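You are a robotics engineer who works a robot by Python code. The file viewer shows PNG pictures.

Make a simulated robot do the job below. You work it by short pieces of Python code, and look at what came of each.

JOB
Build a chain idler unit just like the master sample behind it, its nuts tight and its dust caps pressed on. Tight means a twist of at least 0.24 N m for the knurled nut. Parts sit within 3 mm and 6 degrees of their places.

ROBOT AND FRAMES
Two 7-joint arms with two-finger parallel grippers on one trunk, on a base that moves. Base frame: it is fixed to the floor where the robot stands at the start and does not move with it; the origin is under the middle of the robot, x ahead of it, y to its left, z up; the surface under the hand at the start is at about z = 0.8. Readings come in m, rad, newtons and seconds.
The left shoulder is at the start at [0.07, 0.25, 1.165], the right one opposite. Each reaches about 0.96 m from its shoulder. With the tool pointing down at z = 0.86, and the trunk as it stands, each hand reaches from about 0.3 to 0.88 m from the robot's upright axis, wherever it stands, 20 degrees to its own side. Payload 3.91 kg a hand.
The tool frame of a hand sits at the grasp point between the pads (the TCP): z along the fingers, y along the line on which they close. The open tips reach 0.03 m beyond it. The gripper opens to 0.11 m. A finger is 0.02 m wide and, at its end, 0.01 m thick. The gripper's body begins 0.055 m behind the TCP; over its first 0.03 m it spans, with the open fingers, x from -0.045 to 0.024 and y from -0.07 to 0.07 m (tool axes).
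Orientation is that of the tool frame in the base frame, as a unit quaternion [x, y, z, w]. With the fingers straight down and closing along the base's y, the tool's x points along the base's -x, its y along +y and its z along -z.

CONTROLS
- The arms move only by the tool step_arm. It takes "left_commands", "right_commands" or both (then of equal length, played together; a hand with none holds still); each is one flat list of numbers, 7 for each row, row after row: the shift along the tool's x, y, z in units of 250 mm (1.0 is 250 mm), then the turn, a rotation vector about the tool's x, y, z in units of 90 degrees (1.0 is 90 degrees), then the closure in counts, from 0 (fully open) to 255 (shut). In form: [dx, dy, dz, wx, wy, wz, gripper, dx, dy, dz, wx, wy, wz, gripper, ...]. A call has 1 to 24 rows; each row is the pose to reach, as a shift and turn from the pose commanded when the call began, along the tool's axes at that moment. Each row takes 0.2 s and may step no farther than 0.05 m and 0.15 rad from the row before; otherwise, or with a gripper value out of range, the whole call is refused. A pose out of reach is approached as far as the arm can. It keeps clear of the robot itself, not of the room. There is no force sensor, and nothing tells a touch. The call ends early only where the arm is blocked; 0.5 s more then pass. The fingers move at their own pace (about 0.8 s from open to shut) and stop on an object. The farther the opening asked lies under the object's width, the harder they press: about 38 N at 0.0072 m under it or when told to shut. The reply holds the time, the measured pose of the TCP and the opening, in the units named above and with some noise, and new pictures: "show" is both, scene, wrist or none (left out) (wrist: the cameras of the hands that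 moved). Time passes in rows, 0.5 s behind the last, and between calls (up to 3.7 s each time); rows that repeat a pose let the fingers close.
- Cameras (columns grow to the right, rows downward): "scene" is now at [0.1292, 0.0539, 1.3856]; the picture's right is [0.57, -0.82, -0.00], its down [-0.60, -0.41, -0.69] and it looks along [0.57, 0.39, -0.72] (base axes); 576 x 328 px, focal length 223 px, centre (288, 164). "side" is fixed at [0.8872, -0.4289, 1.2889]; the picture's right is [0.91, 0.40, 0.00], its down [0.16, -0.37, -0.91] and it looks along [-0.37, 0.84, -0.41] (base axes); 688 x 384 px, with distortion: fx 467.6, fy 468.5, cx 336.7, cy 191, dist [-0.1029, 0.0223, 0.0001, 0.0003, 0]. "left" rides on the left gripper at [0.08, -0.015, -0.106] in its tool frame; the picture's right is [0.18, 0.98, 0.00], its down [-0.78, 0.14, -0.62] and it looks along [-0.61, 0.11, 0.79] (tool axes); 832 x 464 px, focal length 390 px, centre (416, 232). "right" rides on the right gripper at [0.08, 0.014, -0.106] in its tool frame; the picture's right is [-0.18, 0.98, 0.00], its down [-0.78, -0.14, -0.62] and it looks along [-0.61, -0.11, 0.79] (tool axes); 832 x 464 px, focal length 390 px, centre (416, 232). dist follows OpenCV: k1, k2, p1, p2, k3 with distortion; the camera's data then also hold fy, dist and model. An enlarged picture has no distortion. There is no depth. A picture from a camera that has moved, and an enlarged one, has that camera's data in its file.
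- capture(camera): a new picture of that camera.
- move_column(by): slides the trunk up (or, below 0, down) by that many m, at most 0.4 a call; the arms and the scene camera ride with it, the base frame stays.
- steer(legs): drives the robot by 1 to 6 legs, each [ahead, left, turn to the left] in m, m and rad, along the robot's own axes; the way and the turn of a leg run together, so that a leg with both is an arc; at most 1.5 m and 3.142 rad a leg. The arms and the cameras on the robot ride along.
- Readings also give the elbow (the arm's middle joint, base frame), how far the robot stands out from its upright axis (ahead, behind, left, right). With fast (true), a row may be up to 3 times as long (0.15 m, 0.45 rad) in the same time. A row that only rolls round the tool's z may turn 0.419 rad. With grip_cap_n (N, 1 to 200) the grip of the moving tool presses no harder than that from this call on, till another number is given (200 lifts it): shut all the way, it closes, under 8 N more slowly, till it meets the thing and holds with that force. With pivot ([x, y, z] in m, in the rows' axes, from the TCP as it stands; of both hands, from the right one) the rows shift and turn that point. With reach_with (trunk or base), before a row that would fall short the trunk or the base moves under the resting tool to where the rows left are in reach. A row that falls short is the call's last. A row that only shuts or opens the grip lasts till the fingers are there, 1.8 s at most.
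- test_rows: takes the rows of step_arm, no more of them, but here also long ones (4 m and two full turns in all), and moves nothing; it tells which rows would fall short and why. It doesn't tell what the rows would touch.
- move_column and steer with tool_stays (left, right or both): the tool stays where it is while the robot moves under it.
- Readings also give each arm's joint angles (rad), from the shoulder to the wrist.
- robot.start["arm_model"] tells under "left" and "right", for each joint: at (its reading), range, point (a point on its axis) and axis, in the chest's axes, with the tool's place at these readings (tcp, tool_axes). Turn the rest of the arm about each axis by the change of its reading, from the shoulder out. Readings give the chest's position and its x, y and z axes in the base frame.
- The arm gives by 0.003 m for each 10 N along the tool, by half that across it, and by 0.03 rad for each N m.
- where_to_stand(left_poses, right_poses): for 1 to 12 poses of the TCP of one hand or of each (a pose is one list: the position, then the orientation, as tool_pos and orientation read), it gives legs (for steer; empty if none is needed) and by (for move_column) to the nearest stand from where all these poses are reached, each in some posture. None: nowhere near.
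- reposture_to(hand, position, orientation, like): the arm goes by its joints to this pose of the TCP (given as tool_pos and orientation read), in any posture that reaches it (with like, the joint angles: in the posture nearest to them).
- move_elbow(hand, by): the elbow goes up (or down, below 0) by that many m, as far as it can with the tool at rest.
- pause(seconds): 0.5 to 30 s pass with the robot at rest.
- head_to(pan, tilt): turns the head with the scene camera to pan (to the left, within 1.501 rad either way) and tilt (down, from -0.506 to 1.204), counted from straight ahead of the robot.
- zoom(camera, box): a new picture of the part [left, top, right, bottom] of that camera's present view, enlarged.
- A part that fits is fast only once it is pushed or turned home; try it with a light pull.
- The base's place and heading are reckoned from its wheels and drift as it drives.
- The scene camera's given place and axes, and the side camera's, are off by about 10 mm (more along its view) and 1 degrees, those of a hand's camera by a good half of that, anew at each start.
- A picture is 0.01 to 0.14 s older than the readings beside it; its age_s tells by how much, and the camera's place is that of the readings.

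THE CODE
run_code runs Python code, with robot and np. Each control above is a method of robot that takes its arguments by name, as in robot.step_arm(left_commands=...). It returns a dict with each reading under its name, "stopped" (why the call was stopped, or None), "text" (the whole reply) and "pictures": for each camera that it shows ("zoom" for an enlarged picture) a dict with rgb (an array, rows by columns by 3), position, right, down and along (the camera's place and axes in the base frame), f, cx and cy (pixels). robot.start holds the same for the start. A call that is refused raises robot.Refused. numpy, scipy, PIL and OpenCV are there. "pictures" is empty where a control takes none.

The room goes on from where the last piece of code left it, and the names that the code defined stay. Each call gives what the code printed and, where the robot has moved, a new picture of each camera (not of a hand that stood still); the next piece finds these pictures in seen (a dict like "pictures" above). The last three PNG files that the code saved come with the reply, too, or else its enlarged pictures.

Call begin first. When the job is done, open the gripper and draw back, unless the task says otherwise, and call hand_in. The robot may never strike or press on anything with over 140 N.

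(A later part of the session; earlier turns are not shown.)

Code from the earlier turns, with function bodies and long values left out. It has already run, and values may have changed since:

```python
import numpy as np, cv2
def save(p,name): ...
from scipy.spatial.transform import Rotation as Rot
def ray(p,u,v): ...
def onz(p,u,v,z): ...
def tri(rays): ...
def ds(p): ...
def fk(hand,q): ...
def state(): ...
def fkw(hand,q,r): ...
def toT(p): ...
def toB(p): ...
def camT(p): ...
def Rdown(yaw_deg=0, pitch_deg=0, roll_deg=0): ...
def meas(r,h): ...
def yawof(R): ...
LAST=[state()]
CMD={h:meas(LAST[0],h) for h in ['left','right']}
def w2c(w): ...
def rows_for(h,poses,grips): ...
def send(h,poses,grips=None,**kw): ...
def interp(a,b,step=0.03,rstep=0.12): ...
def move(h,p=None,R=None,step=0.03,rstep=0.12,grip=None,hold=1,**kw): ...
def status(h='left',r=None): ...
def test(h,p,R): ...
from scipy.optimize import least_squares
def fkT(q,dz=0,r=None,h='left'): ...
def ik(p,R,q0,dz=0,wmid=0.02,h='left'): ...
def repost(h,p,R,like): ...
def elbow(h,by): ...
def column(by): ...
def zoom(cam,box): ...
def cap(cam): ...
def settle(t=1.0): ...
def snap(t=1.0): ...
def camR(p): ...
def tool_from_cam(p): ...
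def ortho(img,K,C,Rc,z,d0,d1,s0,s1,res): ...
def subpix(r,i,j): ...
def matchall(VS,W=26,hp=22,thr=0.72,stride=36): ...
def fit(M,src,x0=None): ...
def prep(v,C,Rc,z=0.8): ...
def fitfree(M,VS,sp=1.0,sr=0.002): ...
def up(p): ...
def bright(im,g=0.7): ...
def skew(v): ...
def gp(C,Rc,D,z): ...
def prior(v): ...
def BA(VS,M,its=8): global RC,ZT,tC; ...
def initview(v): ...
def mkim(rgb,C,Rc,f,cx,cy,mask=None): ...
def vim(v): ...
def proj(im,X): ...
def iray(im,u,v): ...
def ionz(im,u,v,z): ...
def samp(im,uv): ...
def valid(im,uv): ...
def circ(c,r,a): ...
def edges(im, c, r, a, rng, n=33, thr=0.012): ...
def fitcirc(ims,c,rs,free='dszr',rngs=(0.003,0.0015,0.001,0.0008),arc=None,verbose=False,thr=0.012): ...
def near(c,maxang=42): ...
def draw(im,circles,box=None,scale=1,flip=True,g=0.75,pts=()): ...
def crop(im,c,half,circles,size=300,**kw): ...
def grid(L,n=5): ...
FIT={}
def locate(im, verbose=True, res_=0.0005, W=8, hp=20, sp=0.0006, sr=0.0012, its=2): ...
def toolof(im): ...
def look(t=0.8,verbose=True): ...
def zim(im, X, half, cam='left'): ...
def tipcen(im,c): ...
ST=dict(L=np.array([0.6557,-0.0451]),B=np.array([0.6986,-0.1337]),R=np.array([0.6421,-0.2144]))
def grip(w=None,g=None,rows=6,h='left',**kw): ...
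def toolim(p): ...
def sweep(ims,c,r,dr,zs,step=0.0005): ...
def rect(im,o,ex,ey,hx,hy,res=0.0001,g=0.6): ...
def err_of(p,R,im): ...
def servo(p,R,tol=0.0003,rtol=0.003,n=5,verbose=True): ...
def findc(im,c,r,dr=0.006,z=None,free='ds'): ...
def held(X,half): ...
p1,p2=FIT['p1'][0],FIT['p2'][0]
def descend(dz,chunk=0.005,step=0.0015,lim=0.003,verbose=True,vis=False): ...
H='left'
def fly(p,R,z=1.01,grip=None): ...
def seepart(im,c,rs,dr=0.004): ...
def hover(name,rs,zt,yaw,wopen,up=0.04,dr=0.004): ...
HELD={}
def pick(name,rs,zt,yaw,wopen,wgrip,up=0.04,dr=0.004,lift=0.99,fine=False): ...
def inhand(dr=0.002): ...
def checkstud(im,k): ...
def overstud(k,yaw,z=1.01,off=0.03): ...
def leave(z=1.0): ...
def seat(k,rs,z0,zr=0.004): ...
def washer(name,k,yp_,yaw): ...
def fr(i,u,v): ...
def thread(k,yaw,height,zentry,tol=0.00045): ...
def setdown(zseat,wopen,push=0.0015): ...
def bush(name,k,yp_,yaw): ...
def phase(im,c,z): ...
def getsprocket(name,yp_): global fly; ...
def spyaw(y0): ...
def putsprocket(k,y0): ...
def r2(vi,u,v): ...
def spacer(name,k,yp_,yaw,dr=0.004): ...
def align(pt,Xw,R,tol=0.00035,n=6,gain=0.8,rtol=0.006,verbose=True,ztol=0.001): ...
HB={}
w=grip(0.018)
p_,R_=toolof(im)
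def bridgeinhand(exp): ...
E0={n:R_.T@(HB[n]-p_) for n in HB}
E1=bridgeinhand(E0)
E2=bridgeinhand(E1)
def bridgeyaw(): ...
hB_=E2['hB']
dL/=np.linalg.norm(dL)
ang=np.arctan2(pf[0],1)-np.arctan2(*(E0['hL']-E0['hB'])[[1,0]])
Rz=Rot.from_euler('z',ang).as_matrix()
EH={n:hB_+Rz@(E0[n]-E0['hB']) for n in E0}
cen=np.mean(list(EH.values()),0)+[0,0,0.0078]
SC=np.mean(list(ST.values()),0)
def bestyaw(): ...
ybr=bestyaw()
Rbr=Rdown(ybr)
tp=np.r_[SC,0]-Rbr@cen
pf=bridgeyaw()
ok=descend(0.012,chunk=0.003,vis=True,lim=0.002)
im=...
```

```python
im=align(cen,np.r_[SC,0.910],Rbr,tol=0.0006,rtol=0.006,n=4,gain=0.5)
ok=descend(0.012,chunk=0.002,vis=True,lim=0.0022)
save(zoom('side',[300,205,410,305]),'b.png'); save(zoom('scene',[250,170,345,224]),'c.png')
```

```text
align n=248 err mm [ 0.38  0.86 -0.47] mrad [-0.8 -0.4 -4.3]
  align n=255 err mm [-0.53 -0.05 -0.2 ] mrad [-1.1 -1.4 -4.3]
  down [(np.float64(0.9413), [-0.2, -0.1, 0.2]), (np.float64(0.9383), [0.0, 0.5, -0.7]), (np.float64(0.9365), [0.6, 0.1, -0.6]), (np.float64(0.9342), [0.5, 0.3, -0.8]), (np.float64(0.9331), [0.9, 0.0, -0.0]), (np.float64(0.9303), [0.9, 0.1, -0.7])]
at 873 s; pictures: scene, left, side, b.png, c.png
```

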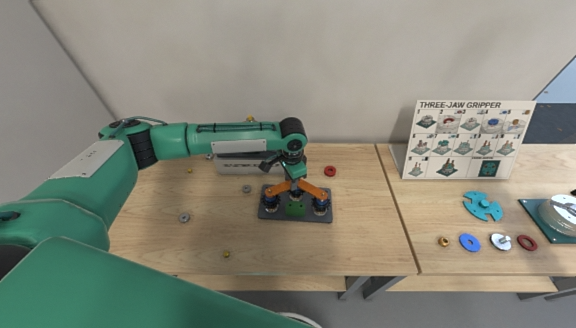

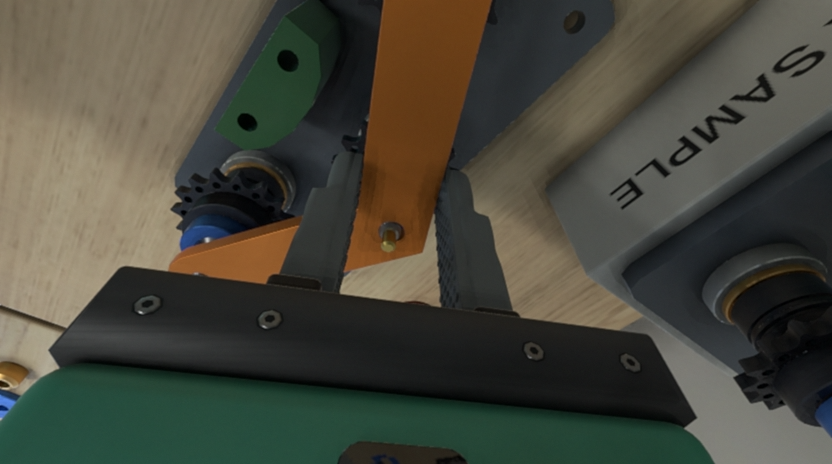

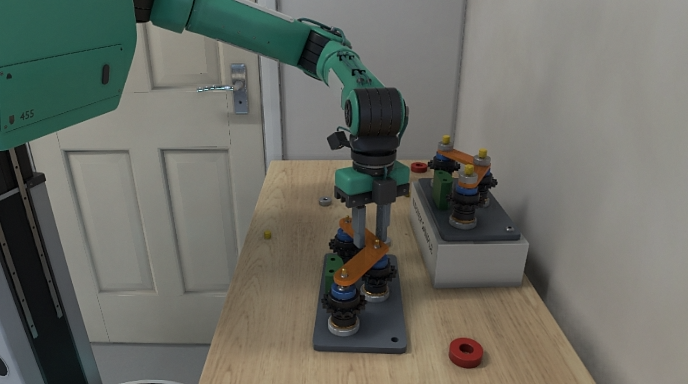

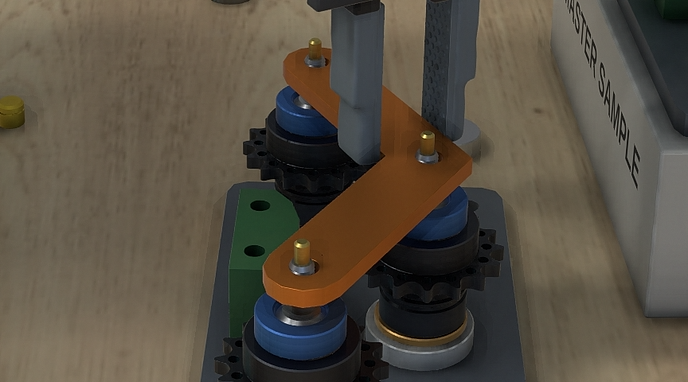

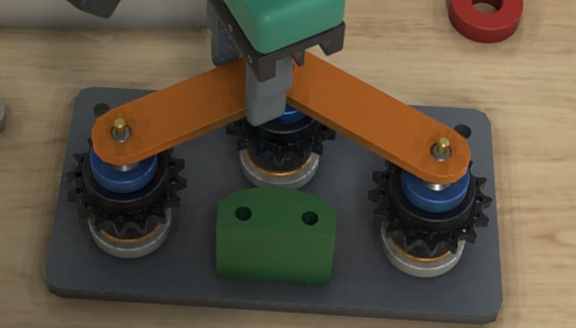

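```python
HELD['bot']=cen
setdown(0.886,0.042,push=0.001)
move(H,[0.62,-0.13,1.0],Rdown(-10),grip=0); im=look()
z=zim(im,np.r_[SC,0.89],0.06); save(draw(z,[(np.r_[ST[k],0.894],0.0058) for k in ST]),'a.png')
save(zoom('side',[300,205,410,305]),'b.png')
```

```text
down [(np.float64(0.9219), [-0.1, 0.4, -2.0])]
  down [(np.float64(0.9204), [0.3, 0.9, -0.4]), (np.float64(0.9189), [0.2, 0.9, 1.1])]
  underside at 0.8861 seat 0.886
  locate n 607 med 0.06 dC [-0.06 -0.45  0.4 ] dR [0.9 0.7 0.5]
at 883 s; pictures: scene, left, side, a.png, b.png
```

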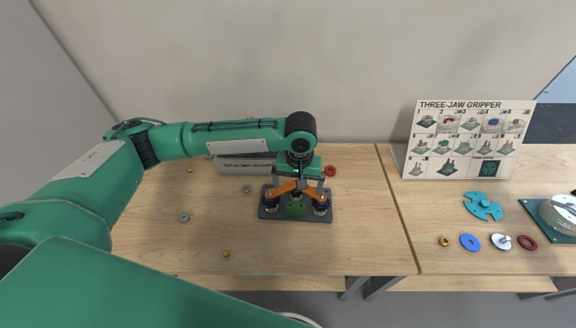

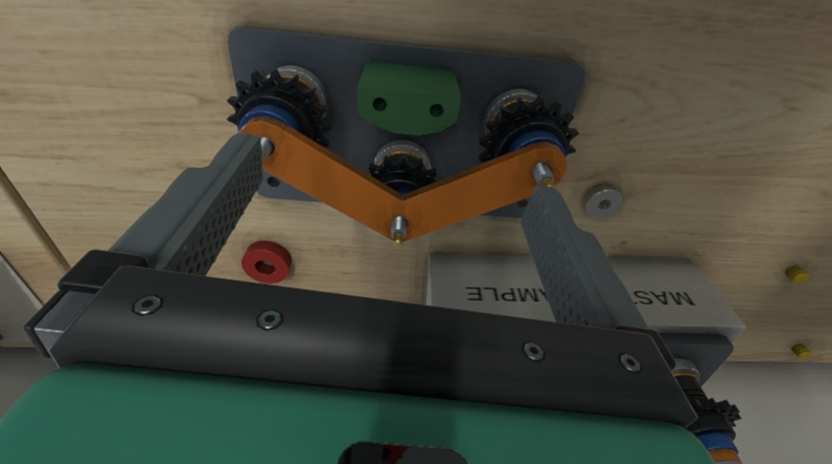

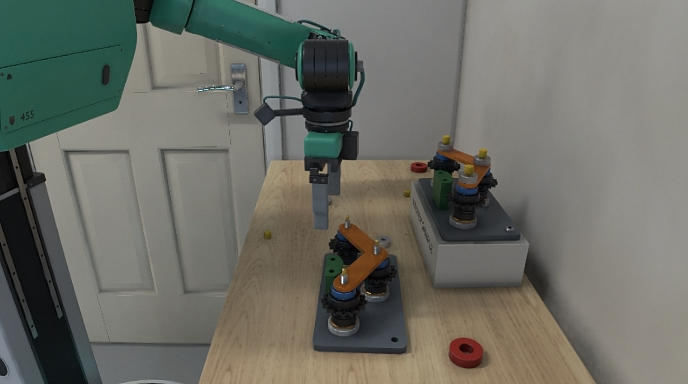

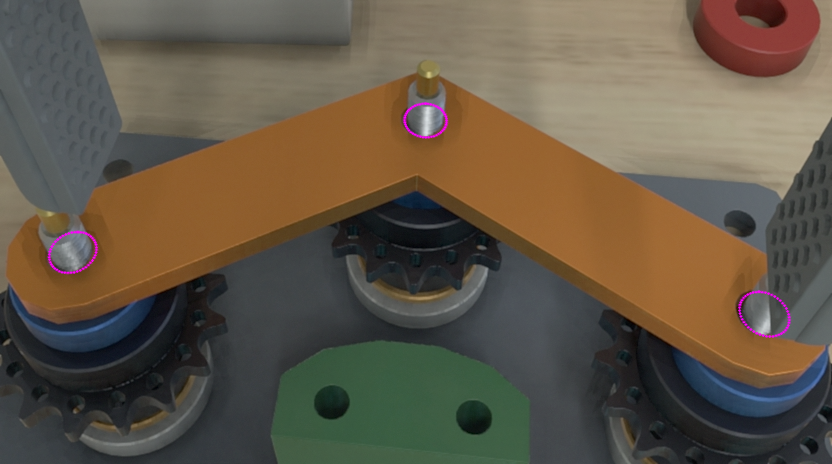

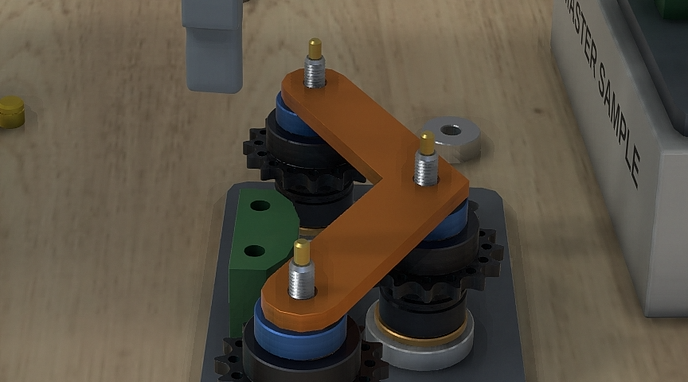

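```python
move(H,[0.62,0.10,1.01],Rdown(-10),step=0.035,grip=w2c(0.05))
pick('n2',[0.0159,0.0054],0.8335,-10,0.050,0.020,lift=1.0,fine=True)
move(H,[0.63,0.1,1.01],Rdown(20),step=0.035,hold=0)
im=thread('R',55,0.0114,0.921,tol=0.0005); status()
save(zoom('side',[310,235,390,305]),'c.png')
```

```text
left pos [0.619  0.2519 0.8737] yaw -9.9 err mm [ 1.99 -0.83  0.2 ] deg [0.04 0.11 0.09] w 0.0501 elb [0.421 0.499 1.258] q [ 0.71  1.45 -1.36  2.01  1.17 -1.04  0.79]
  locate n 308 med 0.1 dC [ 0.22 -0.67  0.29] dR [-0.5 -0.3 -0.3]
  part at [0.6171 0.2528 0.8116] shift mm [0.07 0.07 0.  ] res 0.08016812287169875 n 144
  align n=196 err mm [-0.37 -0.99  0.41] mrad [0.6 0.7 0.7]
  align n=190 err mm [-0.03 -0.72  0.03] mrad [0.9 0.8 0.8]
  align n=194 err mm [0.16 0.72 0.69] mrad [0.4 0.4 0.6]
  align n=195 err mm [ 0.37 -0.04  0.35] mrad [ 0.  -0.9  0.2]
  part at [0.6171 0.2528 0.8116] shift mm [ 0.01 -0.05  0.  ] res 0.06875662761658338 n 143
  gripped w 0.0302 tcp [0.6175 0.2527 0.8337]
  in hand [ 0.49   -0.02   22.0915] expected [ 0.4335  0.     22.0915] res 0.07013395530554821 n 140 | free z [ 0.2877  0.0041 22.4149] w 0.0302
  locate n 583 med 0.09 dC [-0.53  0.53  0.  ] dR [-0.2  0.3 -0.1]
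  plate check [('tipR', [0.07, 0.1]), ('h2', [0.14, -0.14]), ('g1', [-0.08, -0.13]), ('g2', [-0.46, -0.09])]
  in hand [ 0.4586  0.0066 22.0915] expected [ 0.49   -0.02   22.0915] res 0.06580420019572028 n 137 | free z [ 0.4419  0.0165 22.1224] w 0.0302
  align n=372 err mm [ 1.77 -0.16  0.56] mrad [-3.3  3.   2. ]
  align n=354 err mm [ 0.1  -0.88 -0.38] mrad [ 4.  -6.3  2.2]
  align n=352 err mm [-0.24  0.04  0.54] mrad [2.6 1.7 2.1]
left pos [ 0.6425 -0.2135  0.9531] yaw 55.0 err mm [ 0.26  0.61 -1.1 ] deg [-0.28 -0.09 -0.03] w 0.0302 elb [0.614 0.16  1.121] q [ 1.06  0.37 -1.34  1.7   1.1  -1.65  2.51]
at 912 s; pictures: scene, left, side, a.png, b.png, c.png
```

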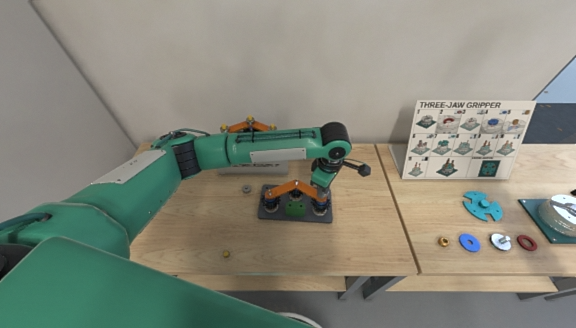

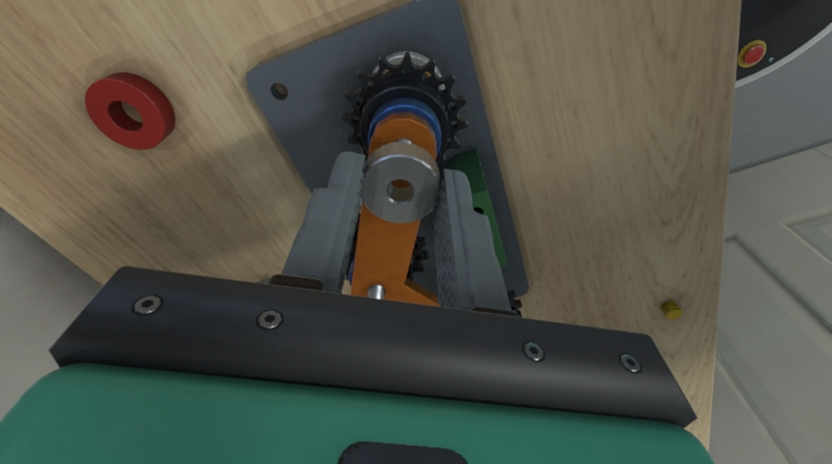

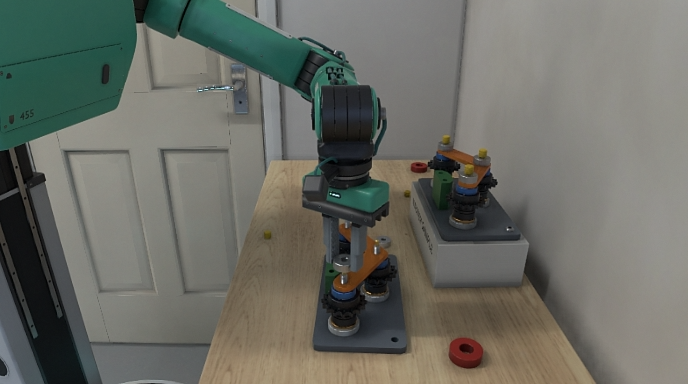

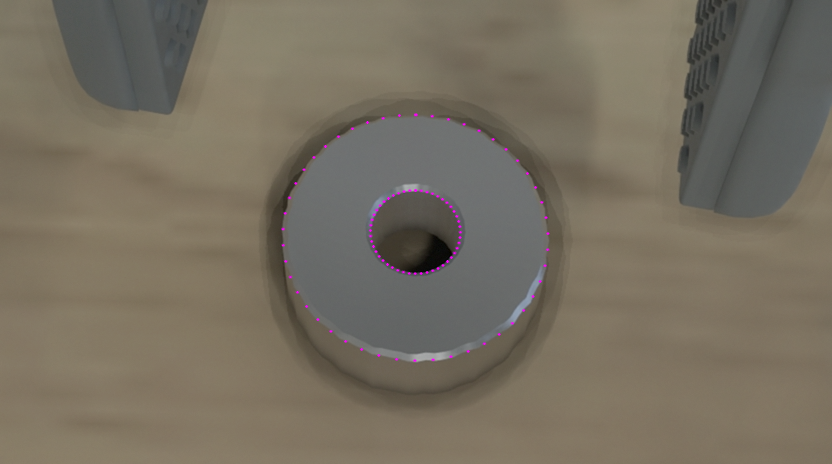

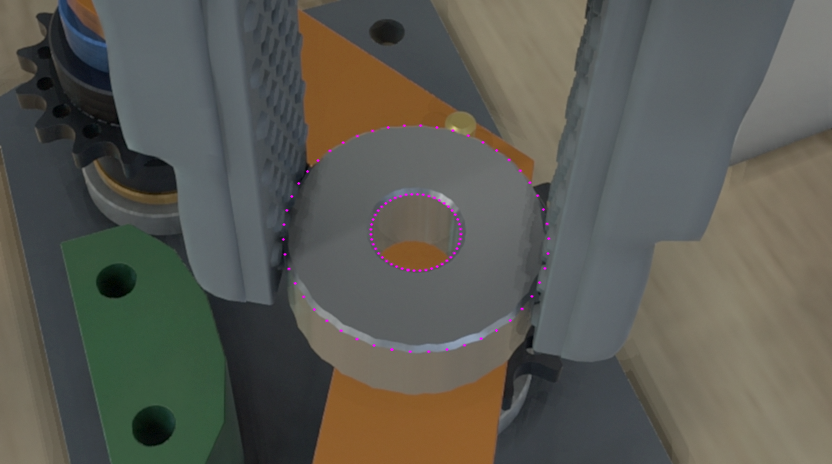

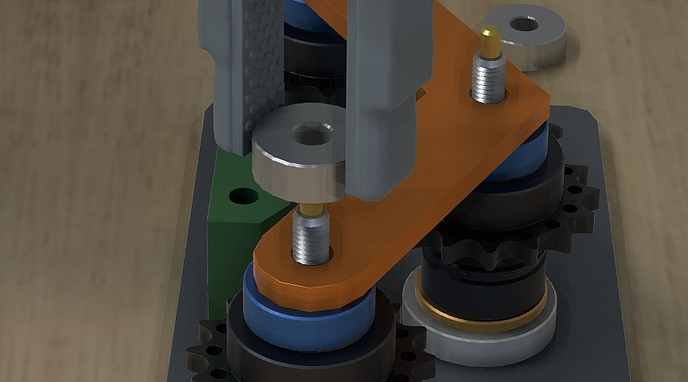

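```python
Rn=CMD[H][1].copy(); bot=HELD['bot']; print(bot)
assert descend(0.010,chunk=0.005,vis=True,lim=0.002)
im=align(bot,np.r_[ST['R'],0.910],Rdown(55),tol=0.0004,n=5,gain=0.6)
ok=descend(0.018,chunk=0.0015,vis=True,lim=0.0018)
p_,R_=toolof(look()); print('underside',p_+R_@bot)
inhand()
save(zoom('side',[310,235,390,305]),'c.png')
```

```text
[0.0004 0.     0.0335]
  down [(np.float64(0.9497), [0.5, 0.3, 0.5]), (np.float64(0.9444), [1.6, -0.4, 0.2])]
  align n=332 err mm [-1.56  0.51 -0.93] mrad [3.5 0.9 2.1]
  align n=329 err mm [-0.27  0.69  0.1 ] mrad [-6.4  0.3  2.2]
  align n=326 err mm [ 0.04 -0.1   0.21] mrad [ 0.8 -0.4  2.1]
  CONTACT [(np.float64(0.9422), [-0.5, 0.7, 0.1]), (np.float64(0.9409), [-0.8, 0.5, 0.4]), (np.float64(0.9388), [-0.1, 0.4, -0.2]), (np.float64(0.938), [-0.3, 0.6, 0.4]), (np.float64(0.9362), [-0.5, 0.1, 0.2]), (np.float64(0.9351), [-0.3, -0.0, 0.5]), (np.float64(0.9351), [-0.3, 0.0, 2.0])]
  locate n 295 med 0.1 dC [-0.53 -0.12  0.61] dR [-0.4  0.6  0.1]
underside [ 0.642  -0.2144  0.9016]
  in hand [ 0.5679  0.031  22.0915] expected [ 0.4586  0.0066 22.0915] res 0.08314986067823986 n 142 | free z [ 0.375   0.0393 22.4008] w 0.0302
at 926 s; pictures: scene, left, side, b.png, c.png
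```

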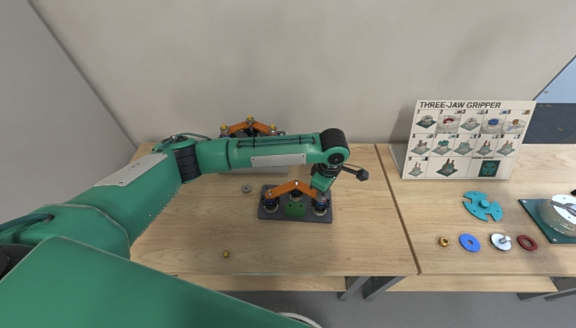

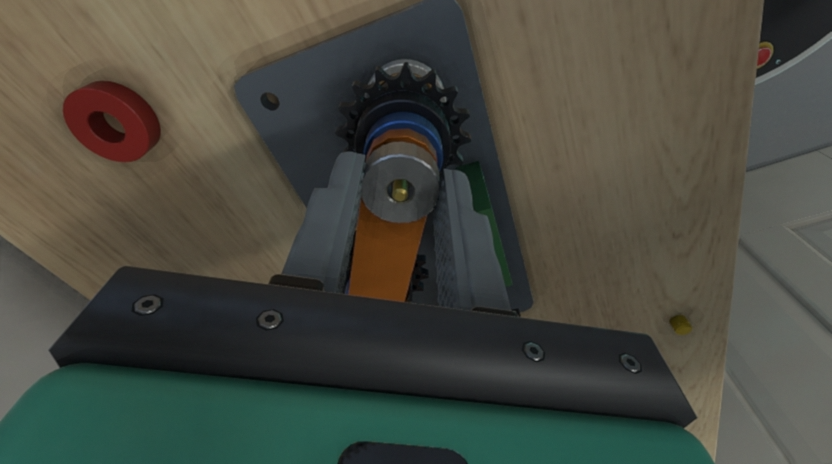

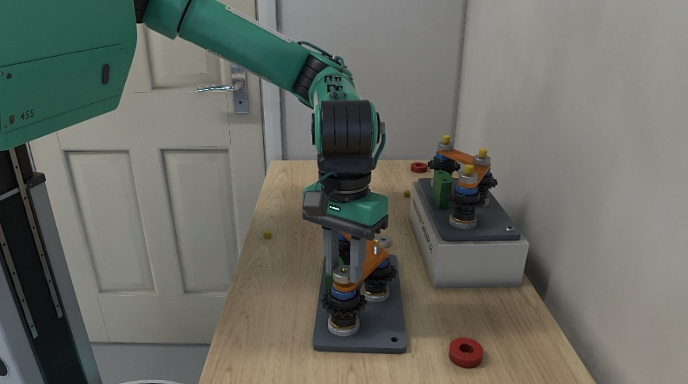

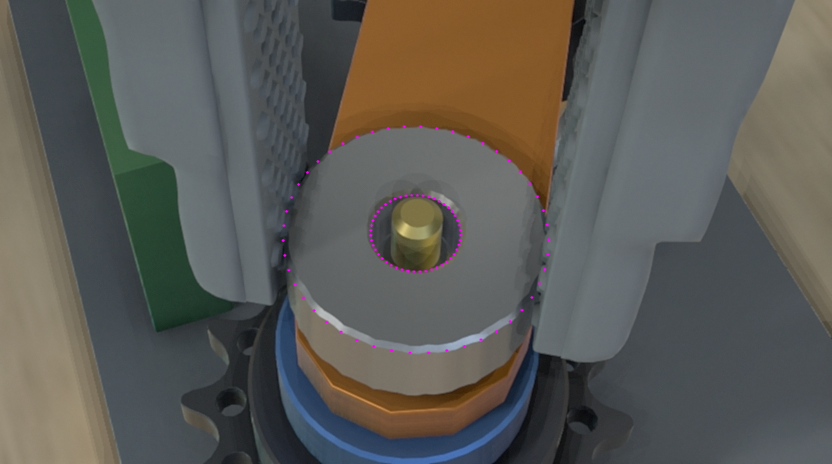

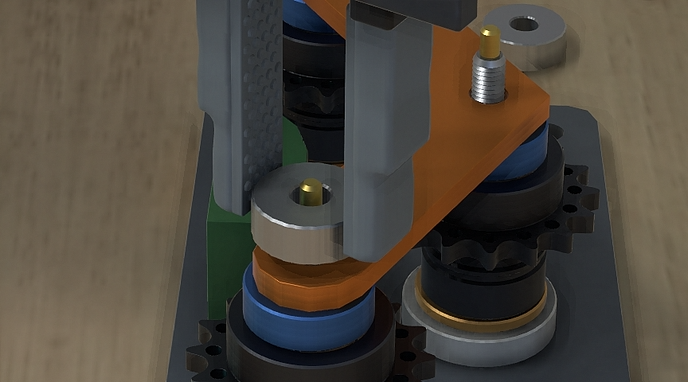

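```python
def turn(deg,dz=0.0,rstep=0.13,hold=1,**kw):
    p0,R0=CMD[H]; c=p0+R0@HELD['bot']; n=max(1,int(np.ceil(abs(np.radians(deg))/rstep))); ps=[]
    for i in range(1,n+1):
        R=Rot.from_euler('z',deg*i/n,degrees=True).as_matrix()@R0; ps.append((c+[0,0,dz*i/n]-R@HELD['bot'],R))
    return send(H,ps+[ps[-1]]*hold,**kw)
def nutstate(k,verbose=True):
    im=look(0.5,verbose=False); p_,R_=toolof(im); b=p_+R_@HELD['bot']; bc=CMD[H][0]+CMD[H][1]@HELD['bot']
    w=Rot.from_matrix(R_@CMD[H][1].T).as_rotvec()*1000
    if verbose: print('  yaw %.1f'%yawof(R_),'n',im['n'],'under %.4f'%b[2],'lag z %.1f'%((b-bc)[2]*1000),'off',((b[:2]-ST[k])*1000).round(1),'cmd off',((bc[:2]-ST[k])*1000).round(1),'rot lag',w.round(1),'q7',LAST[0]['left_joint angles'][6],'w',LAST[0]['left_grip_width'])
    return b,bc,w,im
b,bc,w,im=nutstate('R'); w0=w[2]
for i in range(6):
    turn(-45,dz=-0.0002); b,bc,w,im=nutstate('R')
    if w[2]-w0>20 or b[2]<0.8945: break
inhand(); save(zoom('side',[310,235,390,305]),'c.png')
```

```text
yaw 54.9 n 300 under 0.9016 lag z 2.0 off [-0.1  0.1] cmd off [ 0.2 -0. ] rot lag [ 1.7  0.4 -1.5] q7 2.499 w 0.0302
  yaw 10.0 n 492 under 0.9014 lag z 2.0 off [-0.   0.1] cmd off [ 0.2 -0. ] rot lag [ 2.9 -0.6  0.7] q7 1.749 w 0.0302
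  yaw -35.2 n 326 under 0.9013 lag z 2.1 off [0.  0.1] cmd off [ 0.2 -0. ] rot lag [ 0.4 -1.7 -3.4] q7 0.988 w 0.0302
  yaw -80.0 n 475 under 0.9011 lag z 2.1 off [-0.  0.] cmd off [ 0.2 -0. ] rot lag [-1.1 -3.4  0.7] q7 0.229 w 0.0302
  yaw -125.0 n 407 under 0.9008 lag z 2.1 off [-0.1  0.1] cmd off [ 0.2 -0. ] rot lag [-1.2 -4.1 -0.8] q7 -0.536 w 0.0302
  yaw -169.8 n 433 under 0.9007 lag z 2.1 off [-0.1  0. ] cmd off [ 0.2 -0. ] rot lag [-2.9 -2.7  3.2] q7 -1.304 w 0.0302
  yaw 145.0 n 403 under 0.9005 lag z 2.1 off [-0.1 -0. ] cmd off [ 0.2 -0. ] rot lag [-2.7 -1.3  0.7] q7 -2.082 w 0.0302
  in hand [ 0.5989 -0.0069 22.0915] expected [ 0.5679  0.031  22.0915] res 0.11286075413428562 n 131 | free z [ 0.1723  0.0402 22.7853] w 0.0302
at 940 s; pictures: scene, left, side, b.png, c.png
```

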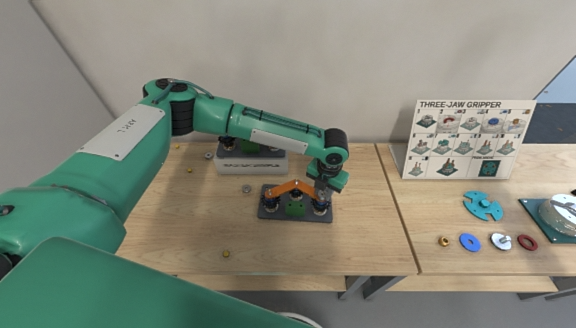

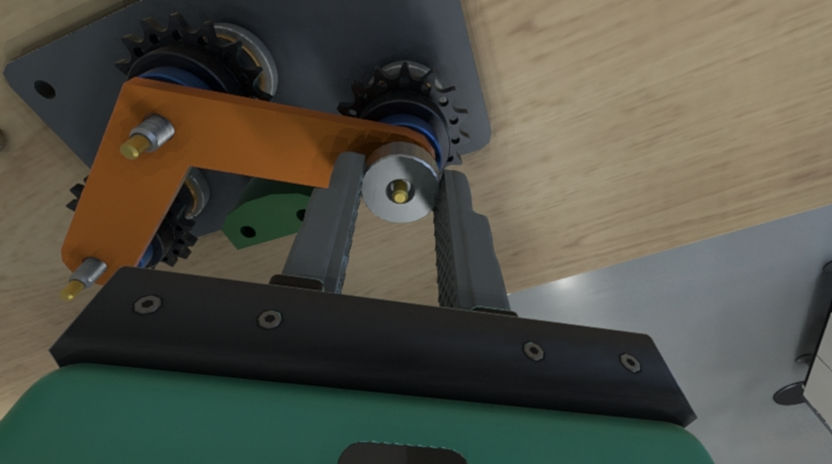

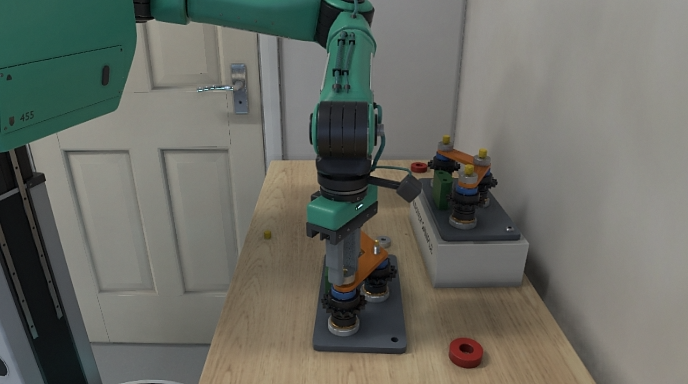

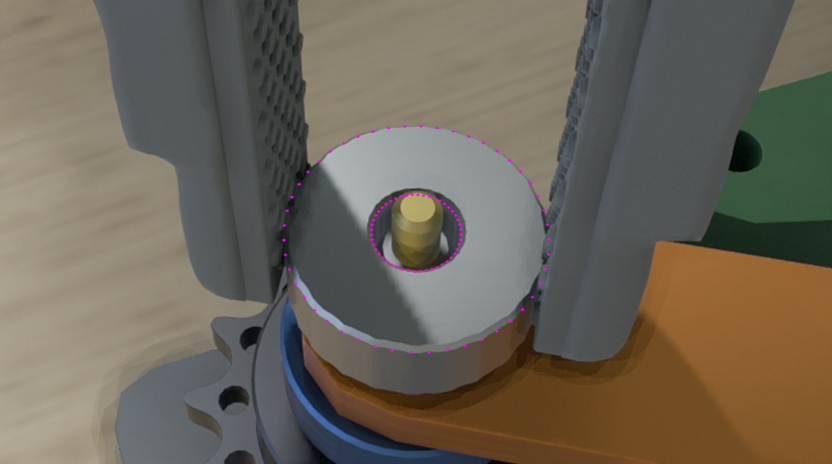

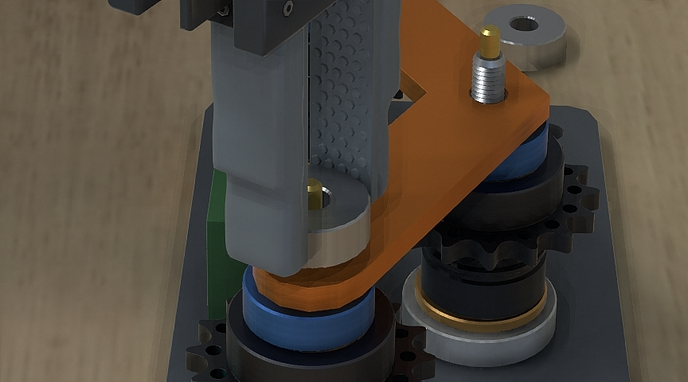

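```python
def regrip(k,zn,back,wopen=0.042,wgrip=0.020):
    # zn: nut underside height.  Release, wind back, centre on the stud, grip again
    HELD['bot']=np.array([0,0,0.0335]); p0,R0=CMD[H]
    b,bc,w,im=nutstate(k,False)
    move(H,CMD[H][0]+[0,0,(b-bc)[2]],hold=0)
    grip(wopen,rows=3)
    turn(back,rstep=0.14)
    R=Rdown(yawof(CMD[H][1])); im=align(HELD['bot'],np.r_[ST[k],zn],R,tol=0.0005,n=3,gain=0.6,rtol=0.008,ztol=0.0009,verbose=False)
    grip(wgrip,rows=4)
    b,bc,w,im=nutstate(k,False); HELD['bot']=np.array([0,0,0.0335+b[2]-zn]); R_=toolof(im)[1]
    HELD['bot'][0]=(R_.T@(np.r_[ST[k],zn]-toolof(im)[0]))[0]
    return nutstate(k)
def nuttop(k,z0):
    im=look(0.5,verbose=False); c=np.r_[ST[k],z0]; z=zim(im,c,0.024)
    f_=fitcirc([z],c,[0.0159,0.0054],free='z',rngs=(0.001,0.0006,0.0005)); save(draw(z,[(f_[0],0.0159),(f_[0],0.0054)]),'b.png'); return f_[0][2]-0.0114
zn=b[2]
for cyc in range(4):
    b,bc,w,im=regrip('R',zn,270)
    for i in range(3):
        turn(-90,dz=-0.000375); b,bc,w,im=nutstate('R')
        assert w[2]<15
    zn=b[2]; print('cycle',cyc,'underside',zn,'seen',nuttop('R',zn+0.0114))
save(zoom('side',[310,235,390,305]),'c.png')
```

```text
yaw 54.9 n 308 under 0.9005 lag z 0.2 off [-0.1  0.1] cmd off [-0.1  0.4] rot lag [ 4.   1.7 -2.3] q7 2.501 w 0.0301
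  yaw -35.4 n 326 under 0.9000 lag z 0.1 off [-0.1  0.2] cmd off [-0.1  0.4] rot lag [ 1.1 -2.2 -6.4] q7 0.991 w 0.0301
  yaw -125.2 n 401 under 0.8997 lag z 0.1 off [-0.   0.1] cmd off [-0.1  0.4] rot lag [-3.2 -1.8 -4.4] q7 -0.543 w 0.0301
  yaw 144.8 n 403 under 0.8993 lag z 0.1 off [-0.1  0. ] cmd off [-0.1  0.4] rot lag [-0.5  3.2 -4.2] q7 -2.094 w 0.0301
cycle 0 underside 0.899332887577796 seen 0.899381409050843
  yaw 54.9 n 293 under 0.8993 lag z 0.0 off [-0.1  0.1] cmd off [0.1 0. ] rot lag [ 5.2  1.8 -0.9] q7 2.505 w 0.0301
  yaw -35.1 n 319 under 0.8989 lag z -0.0 off [-0.1  0.1] cmd off [0.1 0. ] rot lag [ 3.1 -2.4 -1.4] q7 0.997 w 0.0301
  yaw -124.9 n 389 under 0.8985 lag z -0.0 off [-0.1  0.1] cmd off [0.1 0. ] rot lag [-2.2 -1.3  1.6] q7 -0.538 w 0.0301
  yaw 144.9 n 397 under 0.8982 lag z 0.0 off [-0.1  0. ] cmd off [0.1 0. ] rot lag [-1.2  3.1 -2.4] q7 -2.091 w 0.0301
cycle 1 underside 0.8982014129771492 seen 0.8981825656827086
  yaw 55.0 n 299 under 0.8982 lag z 0.2 off [-0.1  0.1] cmd off [0.1 0.1] rot lag [ 5.1 -3.4  0.3] q7 2.508 w 0.0303
  yaw -35.4 n 321 under 0.8978 lag z 0.2 off [-0.1  0.1] cmd off [0.1 0.1] rot lag [-3.1 -3.  -6.7] q7 0.993 w 0.0303
  yaw -125.4 n 389 under 0.8974 lag z 0.2 off [-0.1  0.1] cmd off [0.1 0.1] rot lag [-1.3  2.1 -7.7] q7 -0.55 w 0.0303
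  yaw 144.9 n 394 under 0.8970 lag z 0.2 off [-0.  0.] cmd off [0.1 0.1] rot lag [ 2.9  3.  -2.2] q7 -2.093 w 0.0303
cycle 2 underside 0.897046821792267 seen 0.8969710962387041
  yaw 55.0 n 299 under 0.8970 lag z -0.0 off [-0.  0.] cmd off [-0.  -0.3] rot lag [ 0.  -0.9 -0.4] q7 2.505 w 0.0302
  yaw -34.9 n 315 under 0.8966 lag z -0.1 off [-0.1  0. ] cmd off [-0.  -0.3] rot lag [-1.4  0.9  1.8] q7 0.995 w 0.0302
  yaw -125.1 n 382 under 0.8963 lag z -0.0 off [-0.1  0.1] cmd off [-0.  -0.3] rot lag [ 2.   1.6 -1.9] q7 -0.539 w 0.0302
  yaw 144.7 n 389 under 0.8959 lag z -0.0 off [-0.1  0.1] cmd off [-0.  -0.3] rot lag [ 1.3 -0.3 -5.2] q7 -2.087 w 0.0302
cycle 3 underside 0.8959255710155325 seen 0.8959774837556874
at 1034 s; pictures: scene, left, side, b.png, c.png
```

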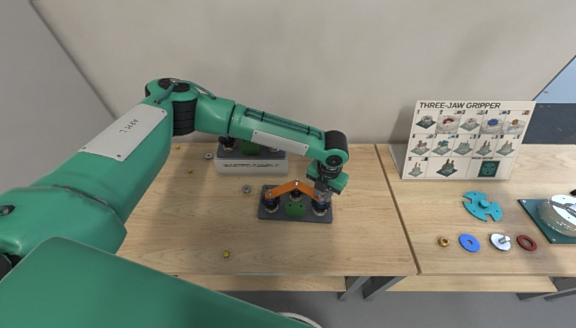

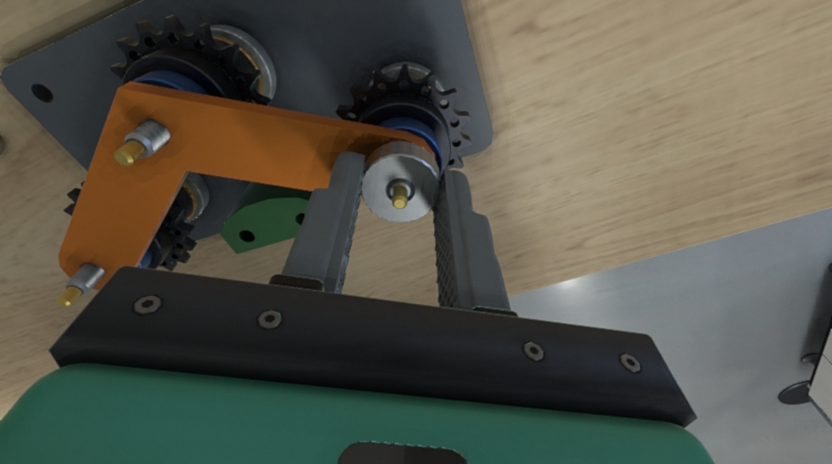

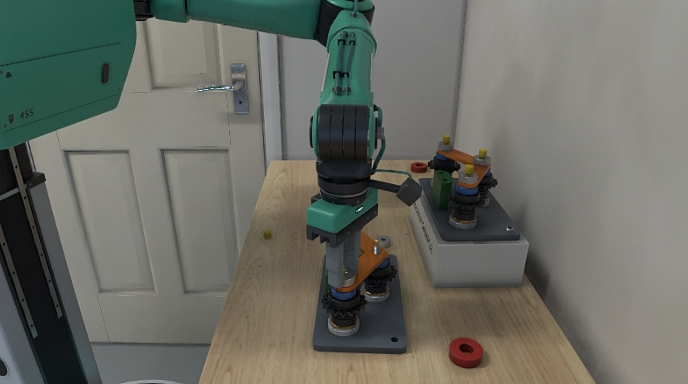

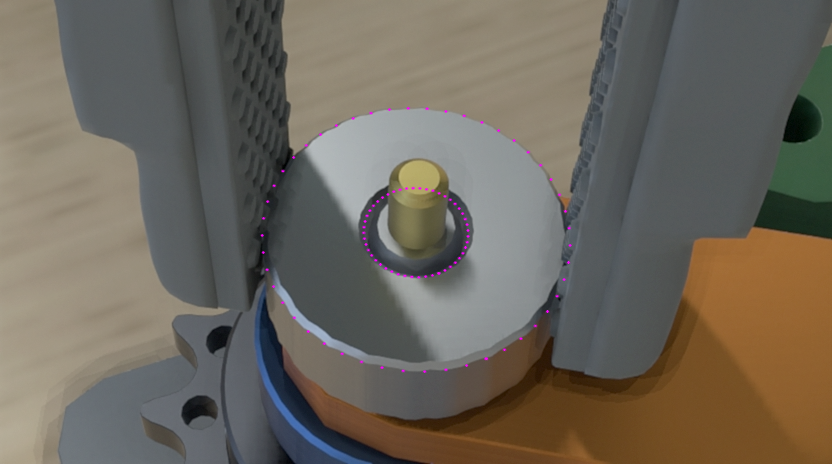

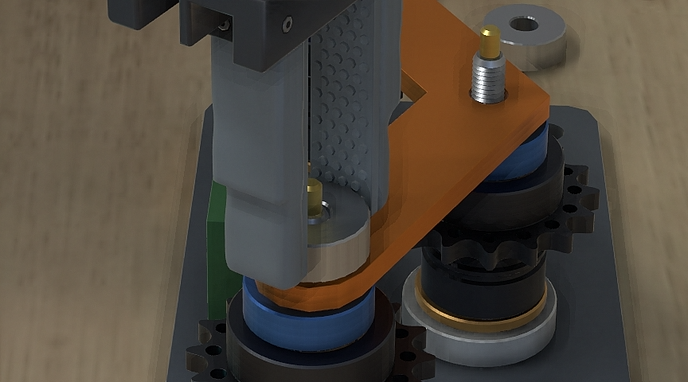

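```python
def regrip(k,zn,back,wopen=0.042,wgrip=0.020,cap=200):
    HELD['bot']=np.array([0,0,0.0335]); p0,R0=CMD[H]
    b,bc,w,im=nutstate(k,False)
    move(H,CMD[H][0]+[0,0,(b-bc)[2]],hold=0)
    grip(wopen,rows=3)
    turn(back,rstep=0.14)
    R=Rdown(yawof(CMD[H][1])); im=align(HELD['bot'],np.r_[ST[k],zn],R,tol=0.0005,n=3,gain=0.6,rtol=0.008,ztol=0.0009,verbose=False)
    grip(wgrip,rows=6,grip_cap_n=cap)
    b,bc,w,im=nutstate(k,False); HELD['bot']=np.array([0,0,0.0335+b[2]-zn]); R_=toolof(im)[1]
    HELD['bot'][0]=(R_.T@(np.r_[ST[k],zn]-toolof(im)[0]))[0]
    return nutstate(k)
b,bc,w,im=regrip('R',zn,270,cap=20); done=0
while done<270:
    st=45 if b[2]>0.8950 else 15
    turn(-st,dz=-0.0015*st/360); done+=st; b,bc,w,im=nutstate('R')
    if w[2]>9: break
zn=b[2]; print('seen',nuttop('R',zn+0.0114))
save(zoom('side',[310,235,390,305]),'c.png')
```

```text
yaw 55.0 n 289 under 0.8959 lag z 0.0 off [-0.1  0. ] cmd off [-0.3  0. ] rot lag [-0.3  0.1  0.1] q7 2.508 w 0.0304
  yaw 10.1 n 468 under 0.8957 lag z 0.0 off [-0.1  0.1] cmd off [-0.3  0. ] rot lag [-0.3  0.8  1.1] q7 1.759 w 0.0304
  yaw -35.3 n 308 under 0.8955 lag z 0.0 off [-0.   0.1] cmd off [-0.3  0. ] rot lag [ 0.2  1.6 -5.7] q7 0.993 w 0.0304
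  yaw -80.3 n 457 under 0.8954 lag z 0.1 off [-0.1  0.1] cmd off [-0.3  0. ] rot lag [ 0.5  0.5 -5.5] q7 0.225 w 0.0304
  yaw -125.3 n 377 under 0.8952 lag z 0.1 off [-0.2  0.1] cmd off [-0.3  0. ] rot lag [ 0.4  0.1 -4.5] q7 -0.543 w 0.0304
  yaw -170.0 n 417 under 0.8950 lag z 0.0 off [-0.2  0.1] cmd off [-0.3  0. ] rot lag [0.4 0.1 0.3] q7 -1.307 w 0.0304
  yaw 174.9 n 406 under 0.8949 lag z 0.0 off [-0.2  0.1] cmd off [-0.3  0. ] rot lag [ 0.3  0.8 -1. ] q7 -1.569 w 0.0304
  yaw 160.0 n 346 under 0.8948 lag z -0.0 off [-0.2  0.1] cmd off [-0.3  0. ] rot lag [ 0.6  0.6 -0.5] q7 -1.826 w 0.0304
  yaw 144.9 n 383 under 0.8948 lag z 0.0 off [-0.2  0. ] cmd off [-0.3  0. ] rot lag [ 1.2  0.4 -1.8] q7 -2.084 w 0.0304
seen 0.894711874102267
at 1063 s; pictures: scene, side, b.png, c.png
```

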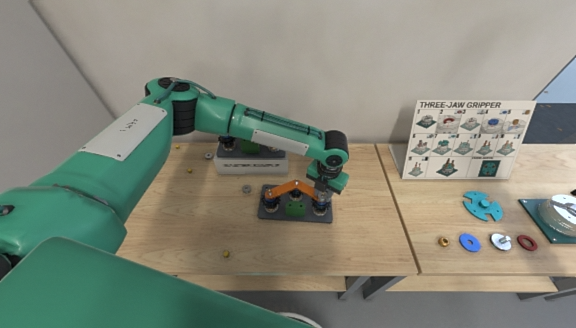

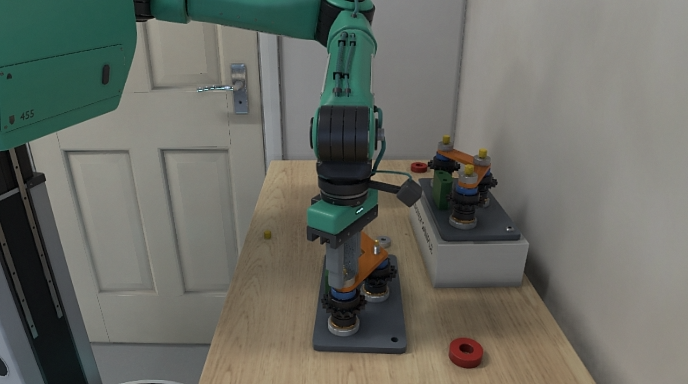

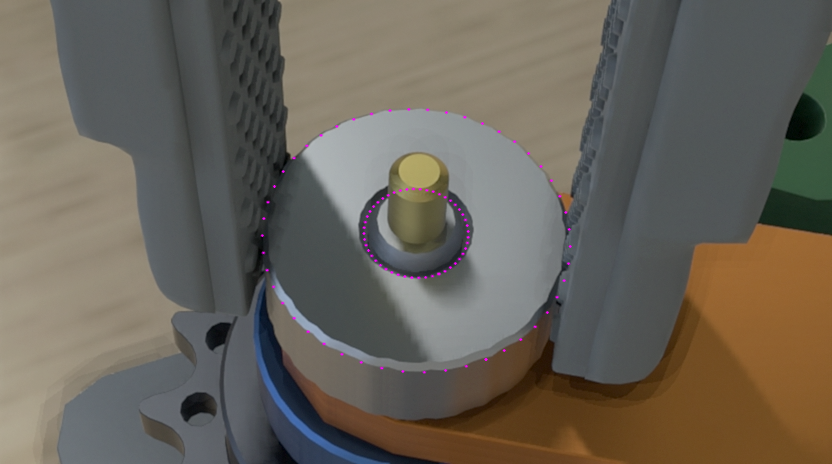

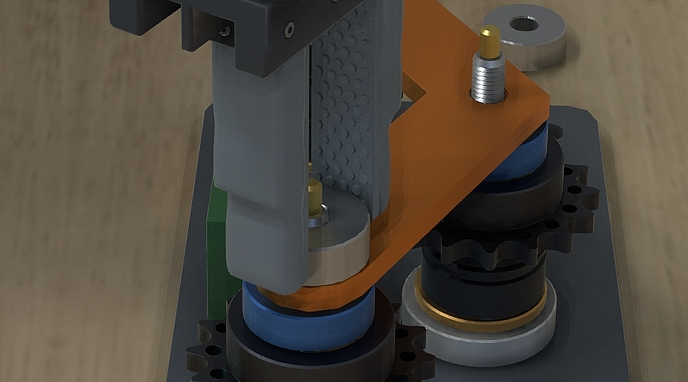

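```python
def rimphase(verbose=False):
    g=HELD['bot']-[0,0,0.0114]; z=held(g,0.02); a=np.radians(np.r_[np.arange(-55,55,0.5)]); out=[]
    # wavy lower outline on the camera side
    t=np.linspace(-0.001,0.001,41); X=circ([g[0],g[1],g[2]+0.0113],0.0158+t[None],a[:,None]+0*t[None]); I=samp(z,proj(z,X))
    gr=np.linalg.norm(I[:,2:]-I[:,:-2],axis=2); rr=(gr**4*t[1:-1]).sum(1)/(gr**4).sum(1); rr-=np.polyval(np.polyfit(a,rr,3),a)
    F={k:(rr*np.hanning(len(a))*np.exp(1j*k*a)).sum()/len(a)*4000 for k in range(12,50)}
    if verbose: print({k:round(abs(v),3) for k,v in F.items()})
    return F,z
b,bc,w,im=regrip('R',zn,270,cap=20); done=0
F,z=rimphase(True); KK=max(F,key=lambda k:abs(F[k])); print(KK); L=[draw(z,[])]
while done<270:
    st=15
    turn(-st,dz=-0.0015*st/360); done+=st; b,bc,w,im=nutstate('R'); F,z=rimphase(); print('     rim',round(abs(F[KK]),3),round(np.degrees(np.angle(F[KK]))/KK,1))
    if w[2]>9: break
L.append(draw(z,[])); save(grid(L,2),'a.png')
zn=b[2]; print('seen',nuttop('R',zn+0.0114))
save(zoom('side',[310,235,390,305]),'c.png')
```

```text
yaw 54.9 n 297 under 0.8948 lag z 0.4 off [-0.1  0.1] cmd off [0.1 0.1] rot lag [ 3.6 -0.1 -2. ] q7 2.505 w 0.0304
{12: np.float64(0.02), 13: np.float64(0.019), 14: np.float64(0.019), 15: np.float64(0.019), 16: np.float64(0.018), 17: np.float64(0.016), 18: np.float64(0.011), 19: np.float64(0.012), 20: np.float64(0.027), 21: np.float64(0.048), 22: np.float64(0.069), 23: np.float64(0.085), 24: np.float64(0.092), 25: np.float64(0.088), 26: np.float64(0.075), 27: np.float64(0.057), 28: np.float64(0.039), 29: np.float64(0.024), 30: np.float64(0.015), 31: np.float64(0.012), 32: np.float64(0.012), 33: np.float64(0.012), 34: np.float64(0.012), 35: np.float64(0.013), 36: np.float64(0.015), 37: np.float64(0.018), 38: np.float64(0.018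), 39: np.float64(0.017), 40: np.float64(0.015), 41: np.float64(0.014), 42: np.float64(0.015), 43: np.float64(0.016), 44: np.float64(0.014), 45: np.float64(0.011), 46: np.float64(0.007), 47: np.float64(0.005), 48: np.float64(0.005), 49: np.float64(0.006)}
24
  yaw 39.9 n 373 under 0.8947 lag z 0.4 off [-0.2  0.1] cmd off [0.1 0.1] rot lag [ 4.2 -1.5 -1.3] q7 2.258 w 0.0304
     rim 0.087 6.0
  yaw 24.8 n 468 under 0.8947 lag z 0.4 off [-0.1  0.2] cmd off [0.1 0.1] rot lag [ 3.2 -1.9 -3.2] q7 2.005 w 0.0304
     rim 0.092 6.2
  yaw 10.1 n 462 under 0.8946 lag z 0.4 off [-0.1  0.1] cmd off [0.1 0.1] rot lag [ 2.6 -2.5  2.2] q7 1.759 w 0.0304
     rim 0.094 6.2
  yaw -5.1 n 339 under 0.8945 lag z 0.3 off [-0.1  0.1] cmd off [0.1 0.1] rot lag [ 1.7 -3.9 -1.5] q7 1.501 w 0.0304
     rim 0.09 6.0
  yaw -20.0 n 308 under 0.8944 lag z 0.3 off [-0.1  0.1] cmd off [0.1 0.1] rot lag [ 0.7 -3.8  0.8] q7 1.253 w 0.0304
     rim 0.072 5.6
  yaw -34.9 n 307 under 0.8944 lag z 0.3 off [-0.1  0.1] cmd off [0.1 0.1] rot lag [-0.2 -3.8  2. ] q7 1.0 w 0.0304
     rim 0.027 4.9
  yaw -49.9 n 321 under 0.8944 lag z 0.4 off [-0.1  0.1] cmd off [0.1 0.1] rot lag [-0.4 -3.5  2. ] q7 0.749 w 0.0304
     rim 0.099 6.5
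  yaw -65.0 n 393 under 0.8943 lag z 0.4 off [-0.2  0.1] cmd off [0.1 0.1] rot lag [-2.1 -3.8  0.8] q7 0.492 w 0.0304
     rim 0.11 6.6
  yaw -80.1 n 447 under 0.8942 lag z 0.4 off [-0.1  0.1] cmd off [0.1 0.1] rot lag [-2.9 -2.6 -2.3] q7 0.232 w 0.0304
     rim 0.072 4.9
  yaw -95.1 n 378 under 0.8942 lag z 0.4 off [-0.1  0.1] cmd off [0.1 0.1] rot lag [-3.6 -1.9 -1.5] q7 -0.023 w 0.0304
     rim 0.08 5.9
  yaw -109.8 n 351 under 0.8941 lag z 0.4 off [-0.2  0.1] cmd off [0.1 0.1] rot lag [-3.3 -1.2  3.7] q7 -0.276 w 0.0304
     rim 0.076 6.0
  yaw -124.9 n 374 under 0.8941 lag z 0.4 off [-0.1  0.1] cmd off [0.1 0.1] rot lag [-3.6  0.6  0.9] q7 -0.532 w 0.0304
     rim 0.069 6.1
  yaw -139.6 n 443 under 0.8940 lag z 0.4 off [-0.2  0.1] cmd off [0.1 0.1] rot lag [-3.5  2.6  6.6] q7 -0.785 w 0.0304
     rim 0.063 5.7
  yaw -154.5 n 450 under 0.8938 lag z 0.3 off [0.2 0.3] cmd off [0.1 0.1] rot lag [ 0.  -0.1  8.5] q7 -1.04 w 0.0307
     rim 0.067 2.2
  yaw -169.9 n 414 under 0.8932 lag z -0.3 off [-0.5  0. ] cmd off [0.1 0.1] rot lag [4.8 2.2 1.7] q7 -1.306 w 0.0313
     rim 0.091 1.8
  yaw 175.7 n 394 under 0.8930 lag z -0.5 off [0.2 0.1] cmd off [0.1 0.1] rot lag [ 3.7  5.  12.6] q7 -1.559 w 0.0307
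     rim 0.178 -5.0
seen 0.8941364145306472
at 1100 s; pictures: scene, left, side, a.png, b.png, c.png
```

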